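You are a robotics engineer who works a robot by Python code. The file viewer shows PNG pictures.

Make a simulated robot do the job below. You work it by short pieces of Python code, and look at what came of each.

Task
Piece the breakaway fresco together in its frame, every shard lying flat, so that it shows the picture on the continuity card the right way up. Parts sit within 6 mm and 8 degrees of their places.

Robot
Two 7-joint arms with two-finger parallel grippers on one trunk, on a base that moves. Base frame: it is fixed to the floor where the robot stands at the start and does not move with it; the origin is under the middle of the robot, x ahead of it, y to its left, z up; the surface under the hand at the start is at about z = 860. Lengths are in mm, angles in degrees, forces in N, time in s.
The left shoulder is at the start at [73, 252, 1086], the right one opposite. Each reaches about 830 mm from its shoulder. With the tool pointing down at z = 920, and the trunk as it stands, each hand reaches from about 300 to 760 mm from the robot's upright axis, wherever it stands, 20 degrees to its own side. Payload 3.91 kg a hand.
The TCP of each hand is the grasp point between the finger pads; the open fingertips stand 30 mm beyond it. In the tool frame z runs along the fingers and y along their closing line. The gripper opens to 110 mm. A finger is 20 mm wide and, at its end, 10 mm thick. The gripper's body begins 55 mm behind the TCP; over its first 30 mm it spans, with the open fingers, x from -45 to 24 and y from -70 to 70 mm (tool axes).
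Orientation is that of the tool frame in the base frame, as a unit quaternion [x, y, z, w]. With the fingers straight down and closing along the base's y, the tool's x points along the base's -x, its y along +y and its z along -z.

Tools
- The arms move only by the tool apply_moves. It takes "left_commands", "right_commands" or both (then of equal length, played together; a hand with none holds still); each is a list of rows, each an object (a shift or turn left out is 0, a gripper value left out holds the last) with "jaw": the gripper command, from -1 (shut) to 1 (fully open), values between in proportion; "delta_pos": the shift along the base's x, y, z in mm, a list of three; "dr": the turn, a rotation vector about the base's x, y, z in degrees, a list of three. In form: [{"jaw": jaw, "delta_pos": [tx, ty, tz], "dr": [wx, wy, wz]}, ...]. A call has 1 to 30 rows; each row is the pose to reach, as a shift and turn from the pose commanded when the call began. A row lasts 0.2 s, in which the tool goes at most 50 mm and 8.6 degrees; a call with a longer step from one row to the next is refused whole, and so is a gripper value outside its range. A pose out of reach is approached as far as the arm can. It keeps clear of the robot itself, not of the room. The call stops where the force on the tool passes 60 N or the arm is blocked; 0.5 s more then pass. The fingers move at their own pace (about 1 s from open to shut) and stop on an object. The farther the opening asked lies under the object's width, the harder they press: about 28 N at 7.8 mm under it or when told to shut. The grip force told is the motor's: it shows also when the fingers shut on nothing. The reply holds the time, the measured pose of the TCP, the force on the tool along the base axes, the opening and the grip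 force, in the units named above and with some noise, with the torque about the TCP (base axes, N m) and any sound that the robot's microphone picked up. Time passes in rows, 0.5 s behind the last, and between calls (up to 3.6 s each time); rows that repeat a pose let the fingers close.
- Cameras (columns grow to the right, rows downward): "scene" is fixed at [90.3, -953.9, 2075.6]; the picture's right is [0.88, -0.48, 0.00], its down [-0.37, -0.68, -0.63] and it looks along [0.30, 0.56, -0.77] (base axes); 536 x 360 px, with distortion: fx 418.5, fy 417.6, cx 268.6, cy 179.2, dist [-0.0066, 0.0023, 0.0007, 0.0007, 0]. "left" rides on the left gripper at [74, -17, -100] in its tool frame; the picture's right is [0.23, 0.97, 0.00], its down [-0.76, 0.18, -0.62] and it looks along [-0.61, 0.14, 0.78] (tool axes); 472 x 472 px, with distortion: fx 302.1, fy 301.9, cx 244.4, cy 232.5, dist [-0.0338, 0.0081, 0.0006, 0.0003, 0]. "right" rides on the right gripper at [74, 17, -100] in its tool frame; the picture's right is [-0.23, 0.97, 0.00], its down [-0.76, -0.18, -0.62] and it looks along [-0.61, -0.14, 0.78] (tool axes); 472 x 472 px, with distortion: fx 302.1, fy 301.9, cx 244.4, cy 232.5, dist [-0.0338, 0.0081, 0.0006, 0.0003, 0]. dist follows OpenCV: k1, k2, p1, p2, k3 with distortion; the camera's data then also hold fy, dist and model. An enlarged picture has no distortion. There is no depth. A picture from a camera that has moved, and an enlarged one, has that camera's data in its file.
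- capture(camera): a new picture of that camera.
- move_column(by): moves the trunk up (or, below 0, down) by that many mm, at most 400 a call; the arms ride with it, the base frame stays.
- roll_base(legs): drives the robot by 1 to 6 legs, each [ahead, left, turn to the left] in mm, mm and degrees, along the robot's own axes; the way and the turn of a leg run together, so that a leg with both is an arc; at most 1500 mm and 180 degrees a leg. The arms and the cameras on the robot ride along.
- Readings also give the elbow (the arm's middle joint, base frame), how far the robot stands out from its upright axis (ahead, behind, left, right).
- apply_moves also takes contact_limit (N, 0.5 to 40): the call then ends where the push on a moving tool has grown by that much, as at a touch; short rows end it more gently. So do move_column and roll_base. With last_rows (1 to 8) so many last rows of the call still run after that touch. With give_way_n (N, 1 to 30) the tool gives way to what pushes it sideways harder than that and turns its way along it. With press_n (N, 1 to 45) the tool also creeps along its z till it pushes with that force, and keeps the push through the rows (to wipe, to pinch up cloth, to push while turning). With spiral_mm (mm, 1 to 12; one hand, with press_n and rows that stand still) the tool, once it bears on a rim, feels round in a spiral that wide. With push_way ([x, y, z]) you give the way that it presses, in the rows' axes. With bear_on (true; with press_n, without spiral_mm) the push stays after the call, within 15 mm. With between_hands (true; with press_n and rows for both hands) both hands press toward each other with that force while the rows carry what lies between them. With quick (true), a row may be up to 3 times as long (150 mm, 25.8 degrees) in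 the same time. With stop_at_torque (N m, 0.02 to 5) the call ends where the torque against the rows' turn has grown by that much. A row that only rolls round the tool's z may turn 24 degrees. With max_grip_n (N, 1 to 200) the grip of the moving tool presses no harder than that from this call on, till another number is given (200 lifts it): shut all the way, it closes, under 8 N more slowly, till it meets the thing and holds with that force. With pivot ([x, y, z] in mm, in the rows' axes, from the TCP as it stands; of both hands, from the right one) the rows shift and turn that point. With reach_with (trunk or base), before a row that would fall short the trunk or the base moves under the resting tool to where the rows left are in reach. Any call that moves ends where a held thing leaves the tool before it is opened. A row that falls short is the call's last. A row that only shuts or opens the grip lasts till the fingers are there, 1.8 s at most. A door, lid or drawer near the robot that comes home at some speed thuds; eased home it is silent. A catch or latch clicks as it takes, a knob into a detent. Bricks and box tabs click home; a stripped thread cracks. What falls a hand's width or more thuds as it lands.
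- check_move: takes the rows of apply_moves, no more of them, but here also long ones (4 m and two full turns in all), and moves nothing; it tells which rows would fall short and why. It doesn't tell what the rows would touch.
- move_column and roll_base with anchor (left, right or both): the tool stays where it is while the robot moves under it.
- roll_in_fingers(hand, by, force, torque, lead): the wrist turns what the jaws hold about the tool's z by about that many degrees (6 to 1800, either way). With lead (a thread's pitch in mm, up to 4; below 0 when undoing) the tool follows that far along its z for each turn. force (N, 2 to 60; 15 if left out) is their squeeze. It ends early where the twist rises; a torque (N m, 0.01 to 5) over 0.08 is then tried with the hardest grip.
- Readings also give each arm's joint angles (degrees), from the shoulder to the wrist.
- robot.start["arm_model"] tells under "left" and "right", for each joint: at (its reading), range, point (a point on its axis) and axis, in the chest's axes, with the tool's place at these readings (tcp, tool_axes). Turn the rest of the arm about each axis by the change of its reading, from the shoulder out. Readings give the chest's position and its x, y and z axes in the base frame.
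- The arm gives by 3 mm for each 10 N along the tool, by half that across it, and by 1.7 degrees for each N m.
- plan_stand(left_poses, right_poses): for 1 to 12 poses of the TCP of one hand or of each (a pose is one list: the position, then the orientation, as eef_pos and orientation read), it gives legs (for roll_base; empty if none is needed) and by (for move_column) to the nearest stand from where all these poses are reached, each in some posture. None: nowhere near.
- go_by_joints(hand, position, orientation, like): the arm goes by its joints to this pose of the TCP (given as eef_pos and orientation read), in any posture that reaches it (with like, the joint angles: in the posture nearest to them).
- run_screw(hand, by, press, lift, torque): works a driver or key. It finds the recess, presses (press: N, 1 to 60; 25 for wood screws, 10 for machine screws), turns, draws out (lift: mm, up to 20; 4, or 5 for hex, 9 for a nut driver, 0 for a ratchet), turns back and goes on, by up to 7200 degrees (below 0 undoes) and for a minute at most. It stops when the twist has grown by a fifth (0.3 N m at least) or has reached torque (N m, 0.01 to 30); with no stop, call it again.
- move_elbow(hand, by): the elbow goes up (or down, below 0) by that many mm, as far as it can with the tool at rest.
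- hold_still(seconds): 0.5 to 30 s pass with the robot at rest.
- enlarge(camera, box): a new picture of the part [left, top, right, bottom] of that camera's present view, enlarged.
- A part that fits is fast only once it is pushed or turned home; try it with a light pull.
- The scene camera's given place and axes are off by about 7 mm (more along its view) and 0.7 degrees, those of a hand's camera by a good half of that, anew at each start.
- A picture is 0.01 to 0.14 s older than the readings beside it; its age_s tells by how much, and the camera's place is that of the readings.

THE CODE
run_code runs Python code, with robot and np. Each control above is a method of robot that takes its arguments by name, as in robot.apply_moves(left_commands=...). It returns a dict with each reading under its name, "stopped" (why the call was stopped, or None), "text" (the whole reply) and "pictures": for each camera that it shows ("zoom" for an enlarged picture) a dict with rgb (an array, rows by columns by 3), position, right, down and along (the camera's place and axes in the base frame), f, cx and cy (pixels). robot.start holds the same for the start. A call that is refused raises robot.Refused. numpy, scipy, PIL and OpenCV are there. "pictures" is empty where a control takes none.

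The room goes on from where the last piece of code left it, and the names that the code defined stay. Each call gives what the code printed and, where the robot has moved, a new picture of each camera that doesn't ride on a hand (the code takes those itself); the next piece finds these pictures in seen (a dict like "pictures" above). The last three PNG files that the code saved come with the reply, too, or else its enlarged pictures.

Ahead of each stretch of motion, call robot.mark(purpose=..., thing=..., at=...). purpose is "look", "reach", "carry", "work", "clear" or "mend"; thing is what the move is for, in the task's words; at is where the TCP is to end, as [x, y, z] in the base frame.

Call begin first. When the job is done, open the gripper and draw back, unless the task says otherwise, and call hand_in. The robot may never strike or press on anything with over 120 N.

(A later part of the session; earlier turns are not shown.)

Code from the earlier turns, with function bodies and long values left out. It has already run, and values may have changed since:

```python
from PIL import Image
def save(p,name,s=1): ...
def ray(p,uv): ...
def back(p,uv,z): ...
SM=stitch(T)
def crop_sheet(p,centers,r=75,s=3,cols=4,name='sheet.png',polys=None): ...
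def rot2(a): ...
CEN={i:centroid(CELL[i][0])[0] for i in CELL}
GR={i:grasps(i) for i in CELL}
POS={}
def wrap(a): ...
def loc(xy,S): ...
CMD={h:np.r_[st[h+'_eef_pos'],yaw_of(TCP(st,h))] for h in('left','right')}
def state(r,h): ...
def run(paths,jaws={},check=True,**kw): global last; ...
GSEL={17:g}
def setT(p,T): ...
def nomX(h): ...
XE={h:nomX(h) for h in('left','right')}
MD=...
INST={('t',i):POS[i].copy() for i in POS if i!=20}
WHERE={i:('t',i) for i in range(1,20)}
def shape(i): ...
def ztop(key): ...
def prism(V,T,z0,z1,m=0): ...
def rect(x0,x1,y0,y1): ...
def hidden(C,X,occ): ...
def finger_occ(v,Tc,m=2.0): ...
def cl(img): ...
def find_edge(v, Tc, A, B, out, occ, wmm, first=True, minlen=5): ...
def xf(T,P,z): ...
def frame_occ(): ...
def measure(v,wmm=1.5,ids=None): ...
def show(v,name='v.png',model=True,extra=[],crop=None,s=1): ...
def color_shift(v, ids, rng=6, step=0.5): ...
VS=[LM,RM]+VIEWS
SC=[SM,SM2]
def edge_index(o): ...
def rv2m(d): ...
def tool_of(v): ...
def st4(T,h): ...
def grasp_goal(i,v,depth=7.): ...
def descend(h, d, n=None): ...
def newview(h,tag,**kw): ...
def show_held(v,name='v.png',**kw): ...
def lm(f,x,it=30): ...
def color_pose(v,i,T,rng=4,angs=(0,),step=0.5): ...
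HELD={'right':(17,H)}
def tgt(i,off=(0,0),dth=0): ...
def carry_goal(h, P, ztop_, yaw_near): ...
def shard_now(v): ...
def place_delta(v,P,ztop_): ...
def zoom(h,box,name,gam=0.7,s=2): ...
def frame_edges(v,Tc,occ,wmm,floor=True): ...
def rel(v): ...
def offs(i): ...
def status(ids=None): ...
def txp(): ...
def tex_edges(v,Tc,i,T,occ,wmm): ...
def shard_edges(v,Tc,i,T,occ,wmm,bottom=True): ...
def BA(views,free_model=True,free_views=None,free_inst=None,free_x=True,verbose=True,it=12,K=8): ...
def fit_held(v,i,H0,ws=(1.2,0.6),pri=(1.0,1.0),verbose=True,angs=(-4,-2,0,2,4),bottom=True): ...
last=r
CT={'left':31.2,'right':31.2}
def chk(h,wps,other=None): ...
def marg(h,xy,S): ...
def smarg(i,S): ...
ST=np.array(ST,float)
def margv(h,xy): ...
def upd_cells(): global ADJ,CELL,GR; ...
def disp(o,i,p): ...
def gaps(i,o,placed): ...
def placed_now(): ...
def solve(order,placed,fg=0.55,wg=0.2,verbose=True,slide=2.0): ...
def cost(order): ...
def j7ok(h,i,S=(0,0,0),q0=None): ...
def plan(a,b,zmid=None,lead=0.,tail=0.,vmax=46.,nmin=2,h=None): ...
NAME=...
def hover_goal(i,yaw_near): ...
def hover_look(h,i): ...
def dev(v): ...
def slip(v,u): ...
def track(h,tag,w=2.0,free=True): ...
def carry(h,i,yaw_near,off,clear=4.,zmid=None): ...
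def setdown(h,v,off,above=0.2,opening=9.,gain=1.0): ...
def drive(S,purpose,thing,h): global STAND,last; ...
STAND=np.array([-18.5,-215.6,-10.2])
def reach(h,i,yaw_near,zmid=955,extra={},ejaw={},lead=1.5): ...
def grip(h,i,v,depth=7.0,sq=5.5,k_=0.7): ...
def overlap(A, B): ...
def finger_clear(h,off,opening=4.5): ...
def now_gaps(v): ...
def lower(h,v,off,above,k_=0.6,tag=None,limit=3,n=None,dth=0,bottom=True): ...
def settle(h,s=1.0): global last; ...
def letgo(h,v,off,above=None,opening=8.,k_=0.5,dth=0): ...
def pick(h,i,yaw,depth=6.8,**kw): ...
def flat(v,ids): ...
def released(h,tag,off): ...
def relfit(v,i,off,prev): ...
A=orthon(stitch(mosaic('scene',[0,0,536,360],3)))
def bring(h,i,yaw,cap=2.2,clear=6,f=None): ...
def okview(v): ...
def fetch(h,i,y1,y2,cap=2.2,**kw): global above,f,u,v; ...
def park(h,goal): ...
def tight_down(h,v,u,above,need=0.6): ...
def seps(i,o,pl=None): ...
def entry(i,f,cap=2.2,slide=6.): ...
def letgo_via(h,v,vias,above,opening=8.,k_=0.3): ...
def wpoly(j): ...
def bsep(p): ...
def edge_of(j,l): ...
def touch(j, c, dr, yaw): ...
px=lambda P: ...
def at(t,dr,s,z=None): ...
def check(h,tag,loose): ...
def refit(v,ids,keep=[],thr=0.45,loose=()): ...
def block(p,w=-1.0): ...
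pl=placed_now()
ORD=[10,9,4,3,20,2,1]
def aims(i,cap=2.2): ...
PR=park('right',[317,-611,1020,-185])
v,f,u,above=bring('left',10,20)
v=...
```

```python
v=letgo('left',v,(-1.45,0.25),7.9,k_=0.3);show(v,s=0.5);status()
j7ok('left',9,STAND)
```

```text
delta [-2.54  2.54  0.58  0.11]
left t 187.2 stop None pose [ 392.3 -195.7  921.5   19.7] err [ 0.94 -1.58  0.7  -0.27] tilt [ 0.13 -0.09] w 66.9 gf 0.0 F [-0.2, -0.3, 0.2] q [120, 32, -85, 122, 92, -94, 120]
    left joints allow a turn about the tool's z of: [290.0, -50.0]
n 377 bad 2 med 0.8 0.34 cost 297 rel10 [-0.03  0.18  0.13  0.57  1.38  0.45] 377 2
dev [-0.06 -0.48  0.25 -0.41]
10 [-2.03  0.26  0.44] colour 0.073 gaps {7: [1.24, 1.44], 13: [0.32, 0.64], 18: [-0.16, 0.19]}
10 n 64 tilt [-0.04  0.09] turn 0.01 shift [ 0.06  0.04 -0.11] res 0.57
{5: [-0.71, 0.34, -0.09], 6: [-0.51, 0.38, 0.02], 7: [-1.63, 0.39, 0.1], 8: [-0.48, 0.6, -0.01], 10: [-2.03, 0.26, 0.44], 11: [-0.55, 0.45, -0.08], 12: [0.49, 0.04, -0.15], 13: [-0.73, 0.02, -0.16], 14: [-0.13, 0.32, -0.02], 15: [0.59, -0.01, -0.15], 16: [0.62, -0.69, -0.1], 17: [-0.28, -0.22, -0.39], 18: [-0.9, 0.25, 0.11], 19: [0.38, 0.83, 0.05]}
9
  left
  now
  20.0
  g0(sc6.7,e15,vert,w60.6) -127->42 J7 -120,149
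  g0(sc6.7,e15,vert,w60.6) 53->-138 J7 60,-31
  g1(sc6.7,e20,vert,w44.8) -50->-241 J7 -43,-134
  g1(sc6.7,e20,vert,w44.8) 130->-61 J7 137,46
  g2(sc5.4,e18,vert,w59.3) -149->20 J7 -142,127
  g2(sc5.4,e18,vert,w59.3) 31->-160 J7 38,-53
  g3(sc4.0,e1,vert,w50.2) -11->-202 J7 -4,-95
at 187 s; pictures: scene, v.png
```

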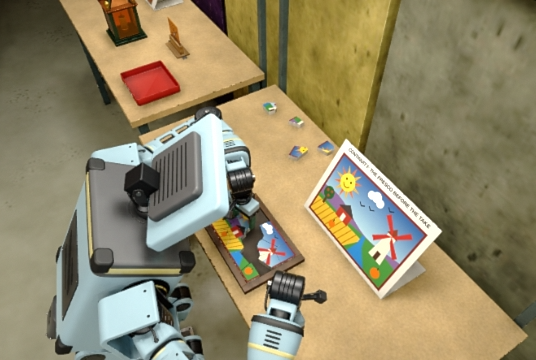

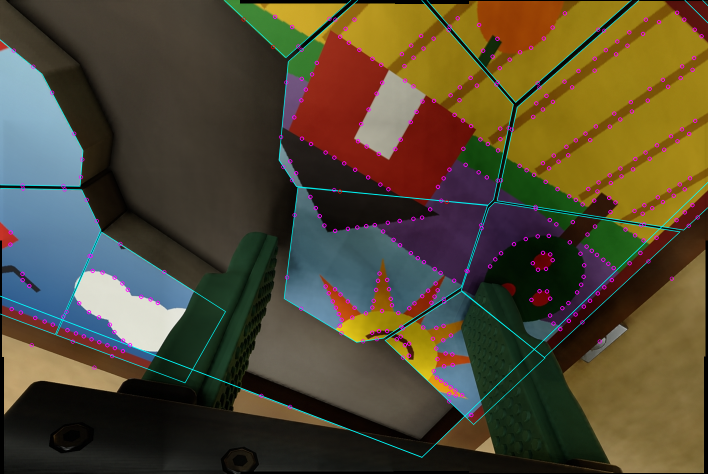

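```python
GSEL[9]=[g for g in GR[9] if g['edge']==15][0]
g=pick('left',9,53)
if g:
    v,f,u,above=bring('left',9,-138)
    if v: show_held(v,s=0.5)
```

```text
rows 15
left t 190.6 stop None pose [461.   338.8  933.5   53.23] err [-0.7  -0.27 -1.33 -0.01] tilt [ 0.1 -0.2] w 80.7 gf 0.0 F [0.0, 0.2, -0.8] q [113, 96, -76, 92, 91, -96, 60]
    left joints allow a turn about the tool's z of: [230.0, -110.0]
colour shift [0.5 0.1] 0.029
n 9565 bad 22 med 0.52 0.18 cost 4516 {'g': '0.53±0.00', 'W': '279.30±0.15', 'H': '184.34±0.10', 'iw': '279.61±0.15', 'ih': '184.84±0.10', 'rim': '20.04±0.02', 'ztab': '860.01±0.26', 'th': '19.84±0.03', 'zrim': '879.24±0.26', 'zfl': '868.08±0.26', 'th_': '184.40±0.10', 'tw': '279.43±0.15', 'ox': '0.08±0.01', 'oy': '-0.06±0.01'} fr [ 383.62 -259.89] 3.13
XE [[-0.15, -0.14, -0.37, 73.48, -19.62, -99.75], [-0.19, -0.01, -0.32, 73.91, 14.34, -97.25]] fing 4.1

[-0.07  0.2   0.    0.37  0.24  0.05] 31 0
dev [-1.11 -0.43 -1.38 -0.01] delta [  0.18   0.64 -30.44   0.11]
left t 192.8 stop None pose [462.3  339.8  904.9   52.98] err [ 0.43  0.09  0.51 -0.37] tilt [-0.05 -0.15] w 59.6 gf 16.7 F [0.4, 0.2, -0.8] q [110, 96, -79, 92, 91, -90, 60]
    left joints allow a turn about the tool's z of: [230.0, -110.0]
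held 9 n 30 edge res [0.5 0.5 0.5 0.6 1.1] tex 0.06 change [-0.18 -0.05 -0.27 -0.88 -0.71  0.08] depth 5.05 xy [-2.96 -0.56] tilt [ 0.23 -0.22]
true depth 6.27 expected w 60.6 grasp pt in tool [-0.46 -0.12]
9:1.53 4:1.41 3:1.51 20:1.40 2:1.30 1:1.12
final [-0.17  0.25] {18: [1.38, 1.33], 5: [1.49, 1.58], 15: [1.69, 1.74]} entry [-0.1   0.07] 1.5
fingers {(1, 15): np.float64(-12.4), (-1, 5): np.float64(-6.7), (-1, 18): np.float64(-16.2)} depth 6.27 above 7.4
rows 27
left t 198.5 stop None pose [ 372.5 -269.9  938.6 -137.8] err [-1.49  0.81 -0.09 -0.07] tilt [-0.17 -0.19] w 59.6 gf 16.3 F [-0.9, 0.7, -0.4] q [120, 18, -82, 114, 93, -98, -31]
    left joints allow a turn about the tool's z of: [140.0, -200.0]
n 398 bad 2 med 0.74 0.2 cost 205 over9 [ 0.06  0.1   0.03 -0.22 -0.64  0.04] 398 2
sd [0.01 0.01 0.01 0.05 0.04 0.03] slip 0.13
shard 9 offset [-2.18  1.29] turn -0.1 above floor 25.71 tilt [0.15 0.39] tool-cmd [-2.08  1.13 -0.13 -0.1 ]
bottom offset [-2.24  1.16 -0.1 ] gaps {18: [-0.07, -0.16], 5: [-0.68, -0.65], 15: [3.72, 3.73]}
at 199 s; pictures: scene, b.png, v.png
```

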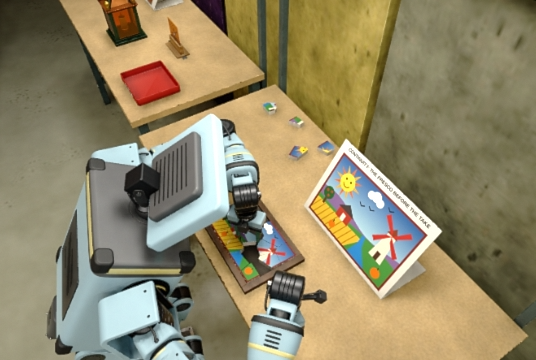

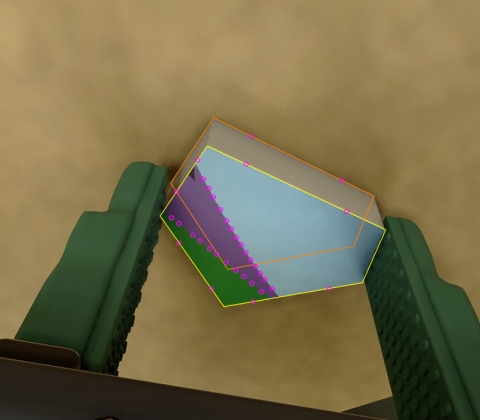

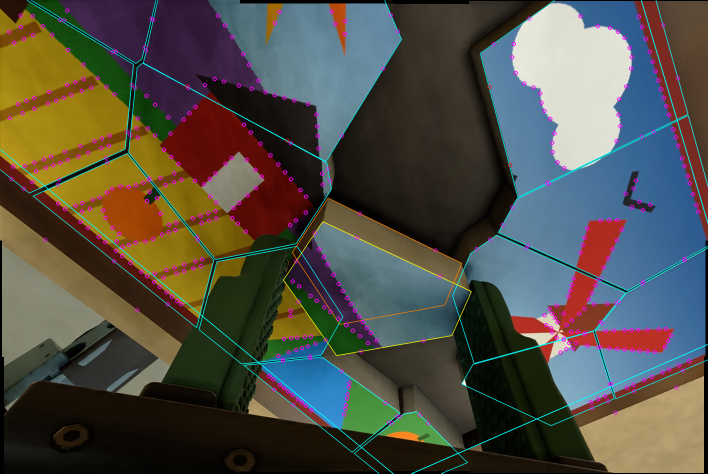

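```python
def bottom_off(v):
    T,s=shard_now(v);i=v['held'][0];F=MD['fr'];Tb=xf(T,np.zeros((1,2)),-MD['th'])[0];return np.r_[rot2(-F[2])@(Tb[:2]-F[:2])-CEN[i],wrap(s[3]-np.degrees(F[2]))]
def tight_down(h,v,u,above,need=0.6,k1=0.6):
    i=v['held'][0];v=lower(h,v,u,21.2,k_=k1,limit=None,n=3);s=seps(i,bottom_off(v));print('room',s)
    if min(s.values())<need: print('TOO TIGHT');return v
    return lower(h,v,u,above,k_=0.4,limit=3,n=5)
v=tight_down('left',v,u,above);show_held(v,s=0.5)
```

```text
delta [ 0.93  0.11 -4.59  0.1 ]
left t 199.5 stop None pose [ 374.3  -270.3   933.4  -137.69] err [-0.63  0.3  -0.7  -0.06] tilt [-0.11 -0.04] w 59.6 gf 16.4 F [-0.3, 0.0, -0.9] q [120, 18, -83, 114, 92, -97, -32]
    left joints allow a turn about the tool's z of: [140.0, -200.0]
n 379 bad 2 med 0.71 0.21 cost 200 low9 [-0.04 -0.    0.04 -0.14  0.24 -1.31] 379 2
sd [0.01 0.02 0.01 0.05 0.04 0.03] slip 0.16
shard 9 offset [0.23 0.16] turn -0.0 above floor 21.86 tilt [0.1  0.39] tool-cmd [-0.57  0.03  0.61 -0.1 ]
bottom offset [ 0.19  0.03 -0.  ] gaps {18: [1.7, 1.65], 5: [1.89, 1.98], 15: [1.29, 1.34]}
room {5: 1.88, 15: 1.28, 18: 1.64}
delta [ -0.53   0.29 -14.25   0.  ]
left t 200.9 stop None pose [ 373.2  -269.2   919.8  -137.69] err [-1.2   1.11 -0.05 -0.06] tilt [-0.11 -0.04] w 59.6 gf 16.6 F [-0.2, -0.3, -0.1] q [119, 18, -84, 114, 90, -96, -32]
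    left joints allow a turn about the tool's z of: [140.0, -200.0]
n 347 bad 2 med 0.83 0.23 cost 212 low9 [-0.05 -0.01  0.04 -0.05  0.59 -0.47] 347 2
sd [0.01 0.02 0.01 0.04 0.03 0.03] slip 0.23
shard 9 offset [-0.52  1.1 ] turn -0.01 above floor 7.43 tilt [0.1 0.4] tool-cmd [-0.84  0.64  0.43 -0.11]
bottom offset [-0.56  0.97 -0.01] gaps {18: [0.58, 0.53], 5: [0.98, 1.06], 15: [2.49, 2.54]}
at 201 s; pictures: scene, v.png
```

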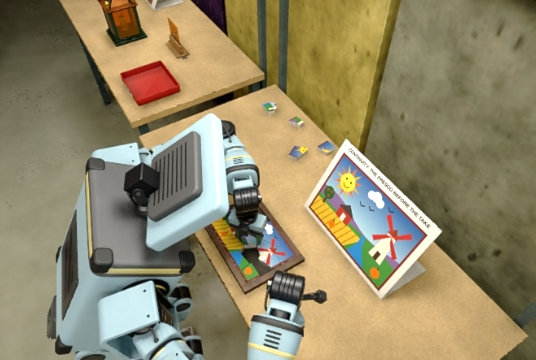

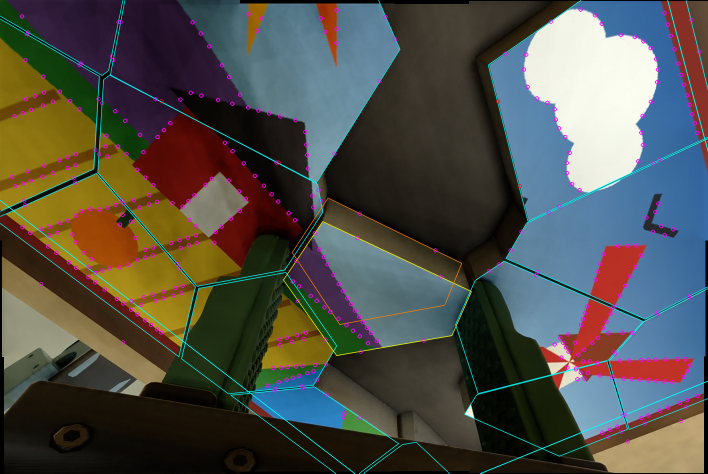

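```python
def release_here(h,v,opening=8.):
    i=HELD[h][0];off=bottom_off(v)[:2];robot.mark(purpose='clear',thing=NAME[i],at=CMD[h][:3].tolist());w=last[h+'_width']+opening
    if run({h:np.array([CMD[h]]*2)},{h:[w,w]}) is None: return
    return released(h,f'rel{i}',off)
v=release_here('left',v);show(v,s=0.5);status();solve(ORD,placed_now(),fg=0.4,slide=3)
MG={i:np.minimum(margv('left',POS[i]),margv('left',tgt(i))) for i in(1,2,3,4,20)}
m=np.min(list(MG.values()),0);b=np.argsort(-m)[:8]
for k in b: print(ST[k],{i:round(MG[i][k]) for i in MG})
```

```text
left t 201.7 stop None pose [ 373.3  -269.2   919.7  -137.69] err [-1.1   1.11 -0.15 -0.06] tilt [-0.11 -0.04] w 67.5 gf 0.1 F [0.1, 0.1, 0.6] q [119, 18, -84, 114, 90, -96, -32]
    left joints allow a turn about the tool's z of: [140.0, -200.0]
n 376 bad 3 med 0.79 0.22 cost 222 rel9 [-0.04 -0.01  0.04 -0.09  0.51 -0.53] 376 3
dev [-0.82  0.67  0.38 -0.1 ]
9 [-0.48  1.12  0.03] colour 0.057 gaps {18: [0.45, 0.42], 5: [1.02, 1.12], 15: [2.55, 2.61]}
9 n 30 tilt [-0.1   0.15] turn 0.02 shift [-0.02 -0.03 -0.07] res 0.15
{5: [-0.64, 0.31, -0.14], 6: [-0.49, 0.36, -0.01], 7: [-1.64, 0.39, 0.14], 8: [-0.48, 0.62, -0.04], 9: [-0.48, 1.12, 0.03], 10: [-2.07, 0.29, 0.44], 11: [-0.53, 0.45, -0.07], 12: [0.47, 0.06, -0.14], 13: [-0.73, 0.03, -0.16], 14: [-0.14, 0.32, -0.02], 15: [0.54, 0.02, -0.14], 16: [0.59, -0.65, -0.08], 17: [-0.29, -0.24, -0.38], 18: [-0.97, 0.3, 0.1], 19: [0.32, 0.82, 0.06]}
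4:1.41 3:1.56 20:1.40 2:1.30 1:1.12
[  30. -100.  -40.] {1: 46, 2: 42, 3: 25, 4: 29, 20: 23}
[  40. -130.  -35.] {1: 38, 2: 36, 3: 23, 4: 23, 20: 23}
[  30. -110.  -40.] {1: 42, 2: 40, 3: 26, 4: 22, 20: 26}
[  40. -120.  -35.] {1: 42, 2: 38, 3: 22, 4: 30, 20: 20}
[ 30. -90. -40.] {1: 51, 2: 44, 3: 24, 4: 36, 20: 20}
[  50. -160.  -30.] {1: 27, 2: 28, 3: 19, 4: 18, 20: 22}
[  50. -150.  -30.] {1: 32, 2: 30, 3: 18, 4: 25, 20: 19}
[  20. -120.  -40.] {1: 28, 2: 27, 3: 17, 4: 22, 20: 19}
at 202 s; pictures: scene, v.png
```

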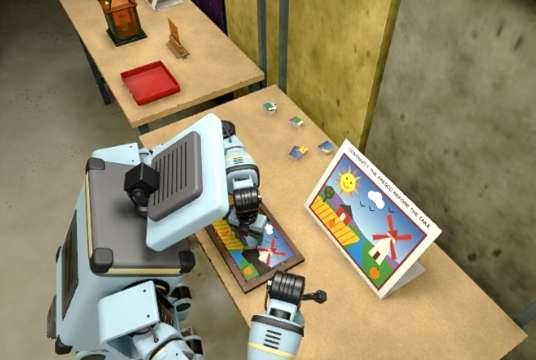

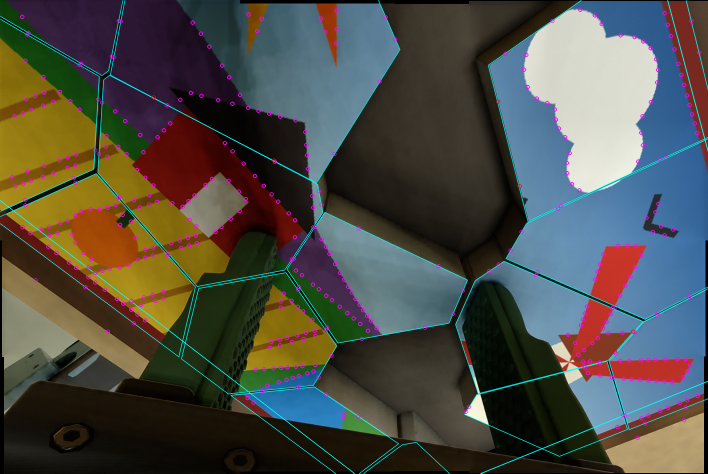

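```python
SB=np.array([42,-125,-35.]);upd_cells()
for i in(1,2,3,4): POS[i]=INST['t',i].copy();j7ok('left',i,SB)
print({i:round(smarg(i,SB)[0]) for i in(1,2,3,4,20)},[(g['edge'],g['sc'],g['w'],round(g['ang'])) for g in GR[20][:5]])
```

```text
1
  left
  now
  -138.0
  g0(sc5.9,e5,vert,w63.5) -160->-151 J7 -157,-15
  g1(sc5.4,e2,vert,w63.0) -2->7 J7 1,143
  g2(sc4.6,e9,vert,w61.4) -30->-22 J7 -27,115
  g3(sc3.4,e6,vert,w57.9) -88->-79 J7 -85,57
2
  left
  now
  -138.0
  g0(sc4.8,eR,vert,w52.4) -170->3 J7 -153,133
  g0(sc4.8,eR,vert,w52.4) 10->-177 J7 27,-47
  g1(sc1.8,e1,edgeR,w52.0) -166->7 J7 -150,137
  g1(sc1.8,e1,edgeR,w52.0) 14->-173 J7 30,-43
  g2(sc1.7,e19,vert,w42.6) -58->-245 J7 -41,-115
  g2(sc1.7,e19,vert,w42.6) 122->-65 J7 139,65
  g3(sc-8.5,e17,vert,w45.9) -80->-267 J7 -63,-137
  g3(sc-8.5,e17,vert,w45.9) 100->-87 J7 117,43
3
  left
  now
  -138.0
  g0(sc3.3,eT,vert,w55.0) -168->-267 J7 -136,-146
  g0(sc3.3,eT,vert,w55.0) 12->-87 J7 44,34
  g1(sc3.3,e20,vert,w68.3) -127->-226 J7 -95,-105
  g1(sc3.3,e20,vert,w68.3) 53->-46 J7 85,75
  g2(sc0.0,e4,vert,w57.0) -68->-167 J7 -36,-46
  g2(sc0.0,e4,vert,w57.0) 112->13 J7 144,134
  g3(sc-0.9,e10,edgeT,w53.5) -176->-275 J7 -144,-154
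  g3(sc-0.9,e10,edgeT,w53.5) 4->-95 J7 36,26
4
  left
  now
  -138.0
  g0(sc5.4,e3,vert,w63.5) -44->-167 J7 7,-47
  g1(sc2.2,e7,vert,w53.6) 16->-106 J7 67,13
  g2(sc-2.2,eL,edge3,w62.6) -54->-177 J7 -3,-58
  g3(sc-7.7,eT,edge7,w48.5) -144->-267 J7 -93,-148
  g3(sc-7.7,eT,edge7,w48.5) 36->-87 J7 87,32
{1: 42, 2: 39, 3: 25, 4: 25, 20: 24} [(9, np.float64(5.4), np.float64(51.7), -154), (10, np.float64(5.1), np.float64(60.8), 107), (16, np.float64(5.0), np.float64(52.7), -12), (12, np.float64(2.4), np.float64(61.9), -56), (15, np.float64(-3.9), np.float64(61.8), -86)]
at 202 s; pictures: none, as the robot has not moved
```

```python
GSEL[4]=GR[4][0];hg=hover_goal(4,-44);pl_=loc(hg[:2],SB);xy=rot2(np.radians(STAND[2]))@pl_+STAND[:2]
goal=np.r_[xy,990,hg[3]-SB[2]+STAND[2]];print(goal)
robot.mark(purpose='reach',thing=NAME[4],at=goal[:3].tolist())
P=park('left',goal);n=len(P)
r=run({'left':P,'right':np.array([CMD['right']]*n)},{'left':[None,None]+[GSEL[4]['w']+20]*(n-2),'right':[80]*n})
if r:
    c0=np.array(last['chest position']);e0={h:state(last,h)-CMD[h] for h in CMD}
    r=drive(SB,'reach',NAME[4],'left')
    save(robot.enlarge(camera='scene',box=[60,100,330,280])['pictures']['zoom'],'z.png',1.5)
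```

```text
[553.73201015 195.38447254 990.         -19.34601745]
left t 205.7 stop None pose [552.2  194.8  989.6  -19.56] err [-1.53 -0.58 -0.4  -0.22] tilt [-0.13 -0.09] w 83.7 gf 0.1 F [-1.1, 0.3, 0.0] q [122, 73, -77, 89, 90, -105, 7]
    left joints allow a turn about the tool's z of: [180.0, -160.0] / right joints allow a turn about the tool's z of: [120.0, -220.0]
right t 205.7 stop None pose [ 315.5  -609.6  1018.8  -184.81] err [-1.5   1.4  -1.2   0.19] tilt [-0.23  0.01] w 79.9 gf 0.1 F [0.8, -0.1, -1.0] q [129, 70, -77, 123, -76, 106, 51]
    left joints allow a turn about the tool's z of: [180.0, -160.0] / right joints allow a turn about the tool's z of: [120.0, -220.0]
[ -19.3 -219.1  -10.2] [  36.6 -125.2  -34.1] None
left t 207.5 stop None pose [730.3   16.9  990.6  -43.69] err [ 1.88 -4.68  0.6  -0.44] tilt [-0.11  0.04] w 83.7 gf 0.2 F [-0.3, 0.5, -0.1] q [122, 73, -77, 89, 90, -105, 7]
right t 207.5 stop None pose [ 188.6  -620.5  1018.8  -208.96] err [ 3.31 -0.75 -1.2  -0.06] tilt [-0.11  0.03] w 79.9 gf 0.1 F [-0.1, 0.6, 1.3] q [129, 70, -77, 123, -76, 106, 51]
stand [  40.78768086 -125.25769771  -34.1       ] [86.6, -157.3, 1100.5] [[0.7126, -0.4852, -0.5068], [0.5631, 0.8264, 0.0007], [0.4184, -0.2859, 0.8621]]
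at 207 s; pictures: scene, z.png
```

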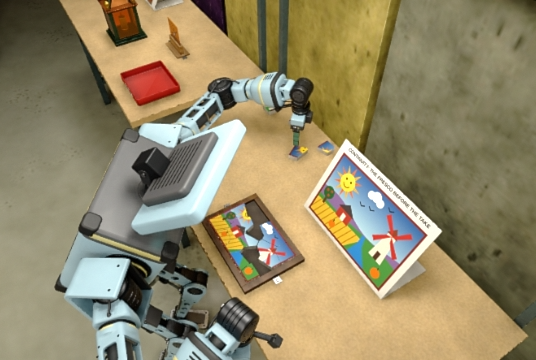

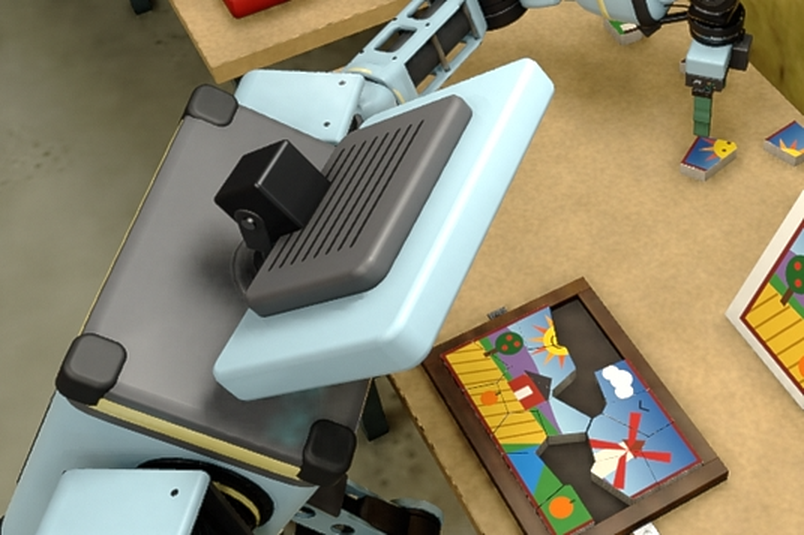

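```python
CMD['left']=np.array([731.6,16.2,990.5,-43.57]);CMD['right']=state(last,'right');BIAS={h:np.zeros(4) for h in CMD};STAND=np.array([41.6,-126.6,-34.25])
v=hover_look('left',4);show(v,'a.png',s=0.6);print(dev(v).round(2))
```

```text
colour shift [-0.7  0.1] 0.089
n 11199 bad 22 med 0.53 0.18 cost 5256 {'g': '0.53±0.00', 'W': '279.31±0.15', 'H': '184.33±0.10', 'iw': '279.62±0.15', 'ih': '184.82±0.10', 'rim': '20.04±0.02', 'ztab': '860.03±0.26', 'th': '19.83±0.03', 'zrim': '879.24±0.26', 'zfl': '868.08±0.26', 'th_': '184.38±0.10', 'tw': '279.45±0.15', 'ox': '0.07±0.01', 'oy': '-0.06±0.01'} fr [ 383.63 -259.87] 3.13
XE [[-0.15, -0.13, -0.37, 73.46, -19.63, -99.78], [-0.2, -0.0, -0.32, 73.93, 14.34, -97.23]] fing 4.2

[-0.16 -0.03 -0.07 -0.66  0.28  0.51] 134 0
[-0.63  0.45 -0.41 -0.05]
at 207 s; pictures: a.png
```

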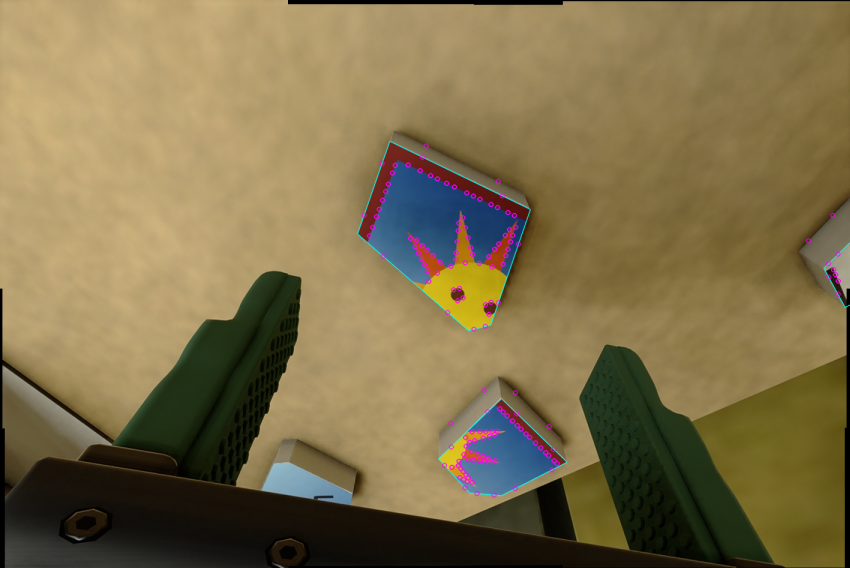

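```python
v4=v
g=grip('left',4,v,6.8,k_=0.7);show_held(g,'b.png',crop=(300,200,1100,900),s=0.6)
Tt=XE['left']@HELD['left'][1];dp=CT['left']-Tt[2,3]
if 4.3<dp<8.8:
    v,f,u,above=bring('left',4,-167)
    if v: show_held(v,s=0.5)
```

```text
dev [-0.63  0.45 -0.41 -0.05] delta [  2.37  -8.23 -86.12  -0.55]
left t 210.0 stop None pose [733.6  10.6 902.7 -44.3] err [-0.37  2.63 -1.68 -0.18] tilt [-0.32  0.13] w 62.8 gf 16.4 F [-0.7, 0.2, 0.6] q [112, 73, -79, 91, 88, -93, 7]
    left joints allow a turn about the tool's z of: [180.0, -160.0]
held 4 n 73 edge res [1.2 0.9 0.5 0.6 0.6 2.6] tex 0.22 change [ 0.22 -0.19 -0.02  1.2  -1.54 -0.71] depth 6.66 xy [5.75 4.04] tilt [0.09 0.05]
true depth 7.88 expected w 63.5 grasp pt in tool [-0.76 -0.02]
4:1.39 3:1.50 20:1.40 2:1.30 1:1.10
final [-0.61  0.38] {'T': [1.39, 1.39], 'L': [0.3, 0.3], 7: [2.12, 1.96], 10: [2.18, 2.11]} entry [-0.61 -0.69] 1.37
fingers {(-1, 7): np.float64(-2.4)} depth 7.88 above 9.0
rows 19
left t 214.2 stop None pose [ 438.4  -147.    935.6  -167.03] err [ 1.41  2.82 -1.46 -0.28] tilt [0.1  0.13] w 62.8 gf 16.6 F [0.1, 0.3, -0.9] q [116, 54, -77, 140, 96, -98, -47]
    left joints allow a turn about the tool's z of: [120.0, -220.0]
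n 209 bad 2 med 1.3 0.2 cost 153 over4 [-0.01  0.04  0.09 -0.62  0.63  0.02] 209 2
sd [0.02 0.03 0.02 0.11 0.07 0.09] slip 0.19
shard 4 offset [0.49 1.34] turn -0.37 above floor 24.35 tilt [-0.04 -0.15] tool-cmd [ 0.95  2.07 -1.49 -0.37]
bottom offset [ 0.51  1.39 -0.37] gaps {'T': [0.43, 0.04], 'L': [-0.54, -0.78], 7: [3.03, 2.45], 10: [3.7, 3.56]}
at 214 s; pictures: scene, b.png, v.png
```

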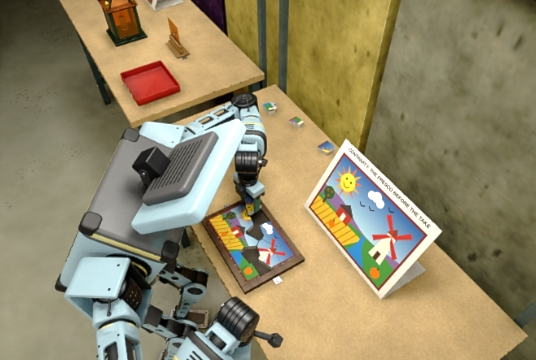

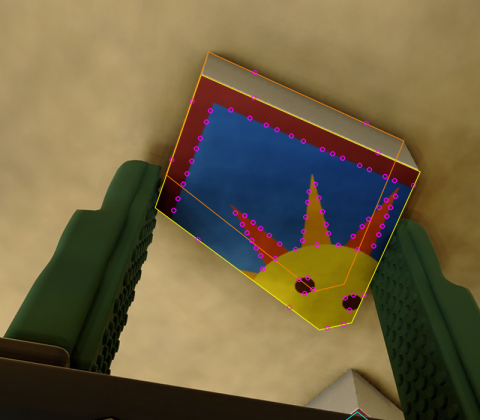

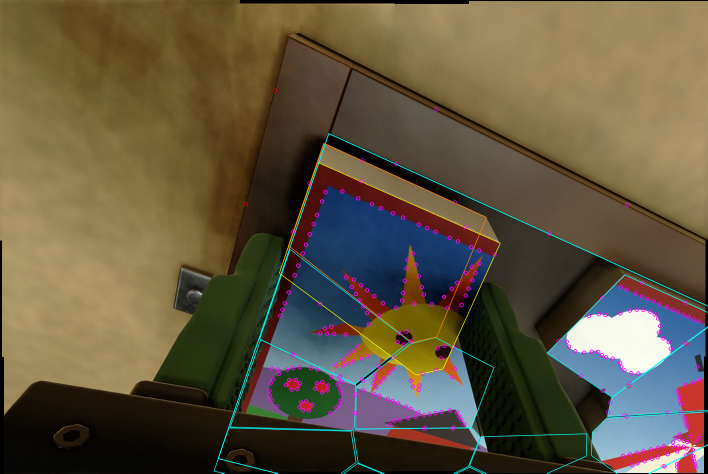

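```python
BIAS['left']=np.array([0.3,1.6,-1.0,-0.2])
v=tight_down('left',v,u,above);show_held(v,s=0.5)
```

```text
delta [-0.63 -1.89 -3.44  0.27]
left t 215.0 stop None pose [ 437.7  -151.    932.6  -166.45] err [ 1.34  0.71 -1.02  0.03] tilt [0.09 0.24] w 62.8 gf 16.6 F [-0.8, 1.1, -0.4] q [116, 54, -78, 140, 95, -98, -46]
    left joints allow a turn about the tool's z of: [120.0, -220.0]
n 203 bad 2 med 1.33 0.21 cost 160 low4 [-0.06  0.02  0.11 -0.75 -0.14 -0.22] 203 2
sd [0.02 0.03 0.02 0.11 0.07 0.09] slip 0.17
shard 4 offset [-0.67 -1.81] turn 0.19 above floor 21.58 tilt [-0.02 -0.21] tool-cmd [ 0.58  0.67 -0.8  -0.08]
bottom offset [-0.66 -1.73  0.19] gaps {'T': [1.36, 1.55], 'L': [2.33, 2.45], 7: [2.68, 2.73], 10: [0.76, 0.72]}
room {7: 2.68, 10: 0.71, 'T': 1.35, 'L': 2.33}
delta [  0.11   0.71 -12.53  -0.14]
left t 216.3 stop None pose [ 437.8  -149.8   920.1  -166.45] err [ 1.33  1.2  -0.99  0.17] tilt [0.09 0.24] w 62.8 gf 16.8 F [0.5, -0.1, -0.5] q [114, 54, -79, 140, 92, -97, -46]
    left joints allow a turn about the tool's z of: [120.0, -210.0]
n 156 bad 5 med 1.17 0.27 cost 151 low4 [-0.13  0.04  0.07 -0.38  0.3   0.16] 156 5
sd [0.03 0.05 0.03 0.13 0.1  0.13] slip 0.16
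shard 4 offset [-0.05 -1.  ] turn 0.23 above floor 8.72 tilt [-0.06 -0.15] tool-cmd [ 1.03  0.82 -1.15  0.1 ]
bottom offset [-0.02 -0.95  0.23] gaps {'T': [0.71, 0.95], 'L': [1.53, 1.68], 7: [3.0, 3.09], 10: [1.75, 1.72]}
at 216 s; pictures: scene, v.png
```

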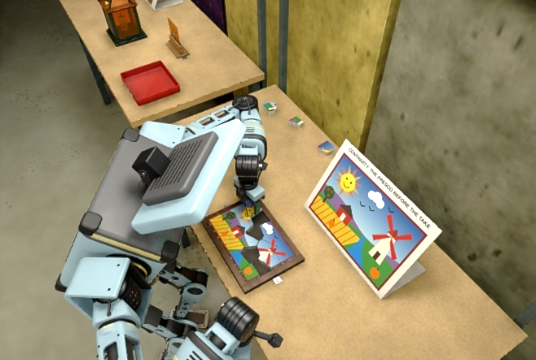

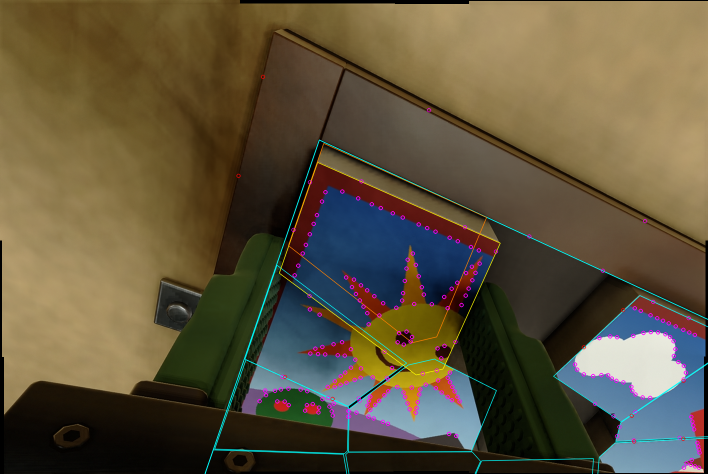

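```python
BIAS['left']=np.array([0.7,1.0,-1.0,0])
v=letgo('left',v,(-0.75,0.35),8.9,k_=0.2);show(v,s=0.5);status();solve(ORD,placed_now(),fg=0.4,slide=3)
```

```text
delta [-0.71  1.27  0.15 -0.21]
left t 217.6 stop None pose [ 436.3  -149.8   921.   -167.03] err [ 0.54 -0.07 -0.24 -0.2 ] tilt [0.1  0.13] w 70.6 gf 0.1 F [-0.7, -0.2, 0.1] q [114, 54, -79, 141, 92, -97, -46]
    left joints allow a turn about the tool's z of: [120.0, -210.0]
n 272 bad 2 med 1.12 0.32 cost 245 rel4 [-0.03  0.06 -0.02 -0.46 -0.08  0.23] 272 2
dev [ 0.08 -0.1  -0.47 -0.18]
4 [-0.65 -1.04 -0.33] colour 0.129 gaps {'T': [1.57, 1.23], 'L': [1.87, 1.66], 7: [2.72, 2.2], 10: [1.24, 1.1]}
4 n 74 tilt [0.26 0.06] turn -0.06 shift [-0.01 -0.02  0.  ] res 0.36
{4: [-0.65, -1.04, -0.33], 5: [-0.62, 0.29, -0.09], 6: [-0.49, 0.39, -0.05], 7: [-1.64, 0.39, 0.15], 8: [-0.5, 0.63, -0.03], 9: [-0.49, 1.13, 0.02], 10: [-2.06, 0.33, 0.39], 11: [-0.55, 0.45, -0.07], 12: [0.48, 0.08, -0.15], 13: [-0.75, 0.03, -0.15], 14: [-0.14, 0.32, -0.03], 15: [0.52, 0.05, -0.15], 16: [0.61, -0.66, -0.09], 17: [-0.32, -0.17, -0.35], 18: [-1.01, 0.31, 0.13], 19: [0.32, 0.82, 0.1]}
3:0.82 20:1.15 2:1.30 1:1.10
at 218 s; pictures: scene, v.png
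```

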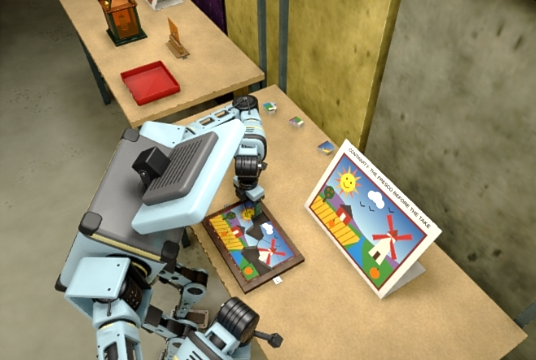

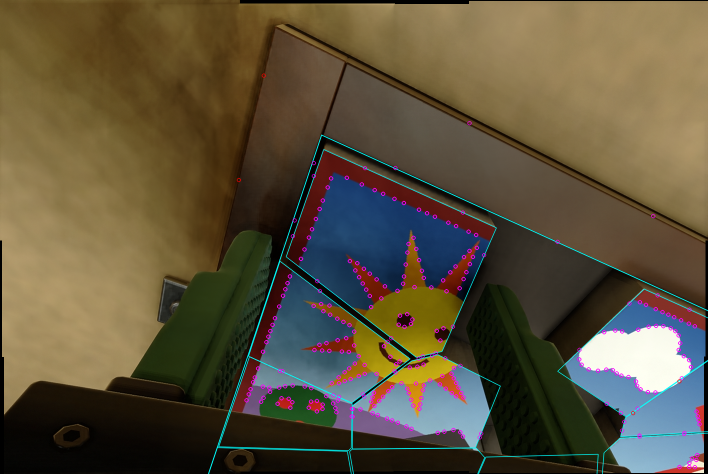

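```python
h='left';Tt=tool_of(v);cur=st4(Tt,h);w=last['left_width']/2
def fing(p,s): return rect(-10,10,*sorted((s*w,s*(w+10))))@rot2(np.radians(p[3])).T+p[:2]
def fsep(p): return {(s,j):round(overlap(fing(p,s),wpoly(j)),1) for s in(1,-1) for j in placed_now() if overlap(fing(p,s),wpoly(j))<6}
print(fsep(cur));a_,b_,n=edge_of(4,3);t=np.array([-n[1],n[0]]);t*=np.sign(t[0])
s0=cur+np.r_[t*4.5,0,0];print(n,fsep(s0));g0=fsep(s0)[1,4]
dpush=-n;e=s0+np.r_[dpush*(g0+2.3),0,0];print(fsep(e))
zp=MD['zfl']+MD['th']-5+CT[h];B=np.array([0.3,0.4,-0.7,-0.1]);Z=lambda p,z:np.r_[p[:2],z,p[3]]-B
P=np.array([Z((cur+s0)/2,cur[2]+0.5),Z(s0,cur[2]),Z(s0,zp+2),Z(s0+(e-s0)*.2,zp),Z(s0+(e-s0)*.55,zp),Z(s0+(e-s0)*.85,zp),Z(e,zp),Z(e,zp)]);print(P-CMD[h])
```

```text
{(1, 4): np.float64(3.0), (-1, 4): np.float64(4.1), (-1, 7): np.float64(0.5)}
[ 0.22531433 -0.97428613] {(1, 4): np.float64(3.0), (-1, 4): np.float64(4.1), (-1, 7): np.float64(1.3)}
{(1, 4): np.float64(-2.3)}
[[ 1.97224684  0.01019188  0.73163596 -0.07836768]
 [ 4.16439062  0.51714911  0.23163596 -0.07836768]
 [ 4.16439062  0.51714911 -4.4294729  -0.07836768]
 [ 3.92555743  1.54989241 -6.4294729  -0.07836768]
 [ 3.50759936  3.35719317 -6.4294729  -0.07836768]
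 [ 3.14934958  4.90630811 -6.4294729  -0.07836768]
 [ 2.97022469  5.68086558 -6.4294729  -0.07836768]
 [ 2.97022469  5.68086558 -6.4294729  -0.07836768]]
at 218 s; pictures: none, as the robot has not moved
```

```python
s0=cur+np.r_[t*7.5,0,0];print(fsep(s0));e=s0+np.r_[dpush*(g0+2.2),0,0]
P=np.array([Z((cur+s0)/2,cur[2]+0.7),Z(s0,cur[2]+0.3),Z(s0,zp+2),Z(s0+(e-s0)*.2,zp),Z(s0+(e-s0)*.55,zp),Z(s0+(e-s0)*.85,zp),Z(e,zp),Z(e,zp)])
robot.mark(purpose='work',thing=NAME[4]+', pressed home',at=P[-1,:3].tolist())
r=run({h:P})
v=check(h,'push4',[4]);show(v,s=0.5);solve(ORD,placed_now(),fg=0.4,slide=3)
# the two-bird shard from the picture taken over shard 4
crop_sheet(v4,[(520,790)],100,4,1,'a.png')
```

```text
{(1, 4): np.float64(3.0), (-1, 4): np.float64(4.1), (-1, 7): np.float64(1.8)}
left t 219.3 stop None pose [ 442.9  -143.3   913.9  -167.03] err [ 1.23  0.17 -0.91 -0.12] tilt [0.11 0.01] w 70.7 gf 0.3 F [0.3, 0.2, 0.1] q [113, 56, -79, 141, 91, -96, -48]
    left joints allow a turn about the tool's z of: [120.0, -220.0]
n 204 bad 6 med 1.5 0.37 cost 255 push4 [-0.01  0.05 -0.05 -0.67  0.14  0.22] 204 6
dev [ 0.61 -0.11 -1.14 -0.07]
{4: [-0.65, 0.48, -0.55], 5: [-0.62, 0.29, -0.09], 6: [-0.49, 0.39, -0.05], 7: [-1.64, 0.39, 0.15], 8: [-0.5, 0.63, -0.03], 9: [-0.49, 1.13, 0.02], 10: [-2.06, 0.33, 0.39], 11: [-0.55, 0.45, -0.07], 12: [0.48, 0.08, -0.15], 13: [-0.75, 0.03, -0.15], 14: [-0.14, 0.32, -0.03], 15: [0.52, 0.05, -0.15], 16: [0.61, -0.66, -0.09], 17: [-0.32, -0.17, -0.35], 18: [-1.01, 0.31, 0.13], 19: [0.32, 0.82, 0.1]}
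3:1.45 20:1.40 2:1.30 1:1.10
at 219 s; pictures: scene, v.png, a.png
```

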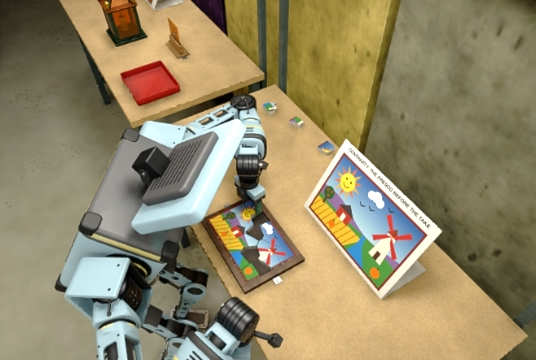

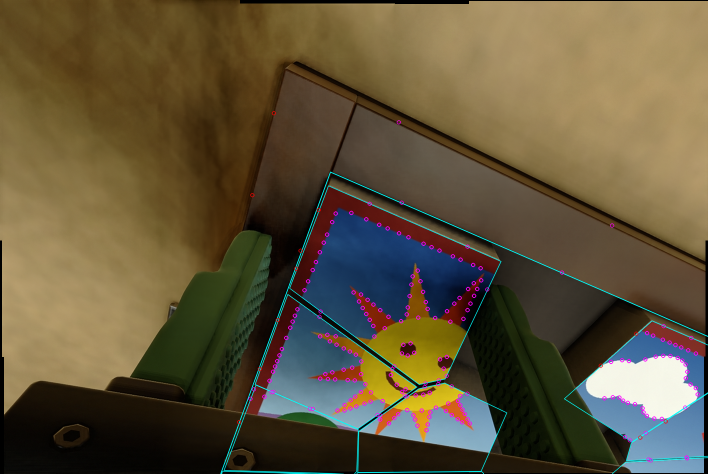

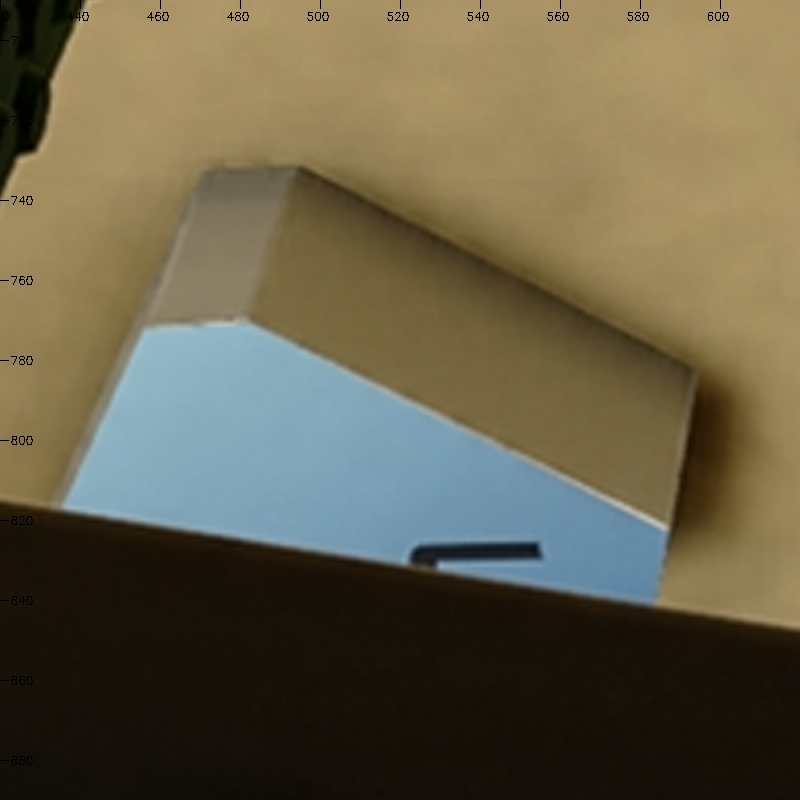

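```python
p4=setT(v4,v4['Tc']);X=back(p4,[(456,772),(482,770),(587,822)],MD['ztab']+MD['th'])[:,:2];print(X.round(1),np.linalg.norm(np.diff(X,axis=0),axis=1))
V,lab=shape(20);print(lab,np.linalg.norm(np.roll(V,-1,0)-V,axis=1).round(1))
e=lab.index(10);n_=len(V);Q=V[[(e+2)%n_,(e+1)%n_,e]]
if lab[(e+1)%n_]!=18: Q=V[[(e-1)%n_,e,(e+1)%n_]]
a=np.arctan2(*(X[2]-X[1])[::-1])-np.arctan2(*(Q[2]-Q[1])[::-1]);t=(X-Q@rot2(a).T).mean(0);print((Q@rot2(a).T+t-X).round(1))
INST['t',20]=np.r_[t,a];WHERE[20]=('t',20);POS[20]=INST['t',20].copy();print(POS[20],np.degrees(a),smarg(20,STAND));j7ok('left',20,STAND)
pa=setT(A,SM['Tc']);d1=ray(pa,(1160,150))[:2];d2=ray(p4,(950,850))[:2];s=np.linalg.solve(np.c_[d1,-d2],p4['position'][:2]-pa['position'][:2]);print('panel edge',pa['position'][:2]+s[0]*d1)
d1=ray(pa,(1195,20))[:2];s=np.linalg.solve(np.c_[d1,-d2],p4['position'][:2]-pa['position'][:2]);print('panel edge',pa['position'][:2]+s[0]*d1)
print('table far edge',back(p4,[(770,868),(1410,595)],MD['ztab']).round(0))
Image.new('RGB',(8,8)).save('v.png')
```

```text
[[ 789.4 -127.2]
 [ 793.  -119.2]
 [ 830.3 -104. ]] [ 8.77661871 40.22222016]
[3, 10, 18, 9, 15, 12, 16] [18.4 40.2  8.6 53.1 11.2 13.2 45.9]
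[[-0.1  0.1]
 [ 0.  -0.1]
 [ 0.  -0.1]]
[ 8.19916055e+02 -1.36560688e+02  9.48951096e-02] 5.437089274216505 (np.float64(25.224559002920273), 'l')
20
  left
  now
  -167.0
  g0(sc5.4,e9,vert,w51.7) -59->-61 J7 -15,68
  g1(sc5.1,e10,vert,w60.8) -158->-160 J7 -114,-31
  g1(sc5.1,e10,vert,w60.8) 22->20 J7 66,149
  g2(sc5.0,e16,vert,w52.7) -97->-99 J7 -53,30
  g3(sc2.4,e12,vert,w61.9) -140->-143 J7 -97,-14
panel edge [1036.84024708  -29.95513343]
panel edge [1042.19388419  -31.14523525]
table far edge [[904. -72. 860.]
 [891. 158. 860.]]
at 219 s; pictures: v.png
```

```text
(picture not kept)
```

```python
BIAS['left']=np.array([0.5,0.4,-0.8,-0.1]);GSEL[3]=[g for g in GR[3] if g['edge']=='T'][0]
CMD_=CMD['left'].copy()
v=reach('left',3,12)
if v:
    v3=v;show(v,'a.png',s=0.5);print(dev(v).round(2),INST['t',20])
    n=[o for o in v['obs'] if o['key']==WHERE[3]]
    if len(n)>20 and sum(o['bad'] for o in n)<3:
        g=grip('left',3,v,6.8,k_=0.8);show_held(g,'b.png',crop=(300,200,1100,900),s=0.6)
```

```text
rows 25
left t 224.9 stop None pose [860.6  -16.2  935.8   11.48] err [ 0.68  1.86  0.94 -0.39] tilt [-0.33 -0.15] w 74.6 gf 0.1 F [-1.0, -0.1, 0.1] q [122, 48, -82, 40, 84, -96, 38]
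    left joints allow a turn about the tool's z of: [210.0, -130.0]
colour shift [-0.4 -0.6] 0.082
n 12301 bad 46 med 0.54 0.18 cost 6166 {'g': '0.53±0.00', 'W': '279.33±0.14', 'H': '184.31±0.10', 'iw': '279.63±0.14', 'ih': '184.87±0.10', 'rim': '20.02±0.02', 'ztab': '860.04±0.26', 'th': '19.83±0.03', 'zrim': '879.25±0.25', 'zfl': '868.08±0.26', 'th_': '184.36±0.10', 'tw': '279.45±0.14', 'ox': '0.07±0.01', 'oy': '-0.07±0.01'} fr [ 383.67 -259.87] 3.12
XE [[-0.15, -0.13, -0.37, 73.42, -19.63, -99.76], [-0.2, -0.0, -0.32, 73.93, 14.34, -97.23]] fing 4.1

[-0.13 -0.19 -0.05 -0.49  0.37  0.6 ] 58 0
[ 1.08  2.32  0.34 -0.35] [ 8.20054463e+02 -1.36635249e+02  9.71838170e-02]
dev [ 1.08  2.32  0.34 -0.35] delta [ -0.58  -0.86 -30.02   0.09]
left t 226.9 stop None pose [860.7  -19.7  903.8   12.05] err [ 1.36 -0.78 -1.04  0.08] tilt [-0.34 -0.04] w 54.1 gf 16.3 F [-0.8, 0.0, -0.7] q [118, 48, -81, 41, 84, -94, 39]
    left joints allow a turn about the tool's z of: [210.0, -130.0]
held 3 n 54 edge res [0.9 0.6 0.4 1.3 0.2 0.2] tex 0.27 change [ 0.19  0.17  0.04 -1.6  -0.34 -0.87] depth 5.4 xy [12.65  2.23] tilt [0.15 0.2 ]
true depth 6.62 expected w 55.0 grasp pt in tool [ 0.16 -0.1 ]
at 227 s; pictures: scene, a.png, b.png
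```

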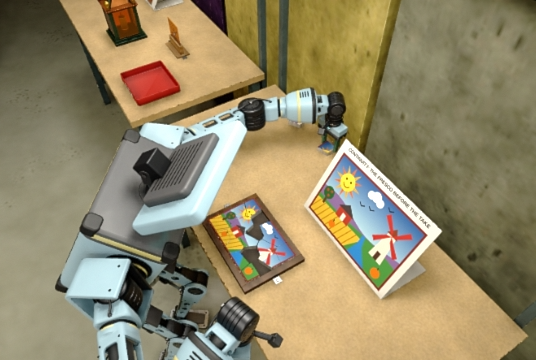

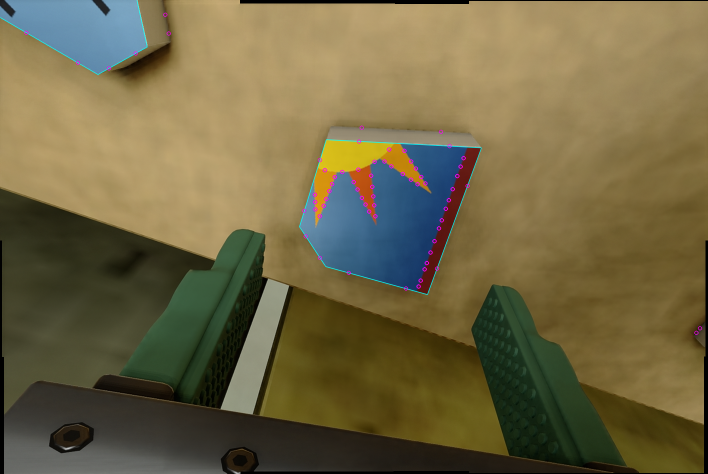

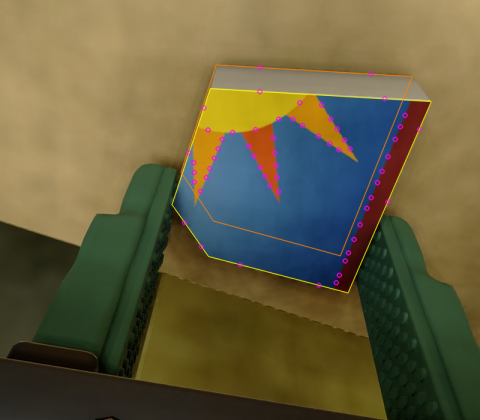

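```python
print(HELD['left'].keys() if isinstance(HELD['left'],dict) else HELD['left'])
print(CMD)
print(ORD)
status()
from PIL import Image
r=robot.capture(camera='scene')
Image.fromarray(r['pictures']['scene']['rgb']).save('s.png')
```

```text
(3, array([[ 9.72428575e-01,  2.33191830e-01, -2.05837612e-03,
         8.05016779e+00],
       [ 1.83342834e-01, -7.59040120e-01,  6.24694727e-01,
        -2.77823148e+01],
       [ 1.44111317e-01, -6.07848392e-01, -7.80866353e-01,
         1.37091990e+02],
       [ 0.00000000e+00,  0.00000000e+00,  0.00000000e+00,
         1.00000000e+00]]))
{'left': array([859.34180449, -18.91541316, 904.83692563,  11.9665343 ]), 'right': array([ 188.6       , -620.5       , 1018.8       , -208.96204099])}
[10, 9, 4, 3, 20, 2, 1]
{4: [-0.67, 0.53, -0.55], 5: [-0.65, 0.3, -0.07], 6: [-0.5, 0.39, -0.04], 7: [-1.67, 0.45, 0.12], 8: [-0.55, 0.64, -0.01], 9: [-0.51, 1.15, 0.04], 10: [-2.11, 0.35, 0.43], 11: [-0.6, 0.45, -0.05], 12: [0.5, 0.11, -0.13], 13: [-0.81, 0.07, -0.12], 14: [-0.11, 0.34, -0.02], 15: [0.54, 0.06, -0.13], 16: [0.62, -0.62, -0.05], 17: [-0.32, -0.17, -0.34], 18: [-1.04, 0.33, 0.14], 19: [0.35, 0.82, 0.11]}
at 227 s; pictures: s.png
```

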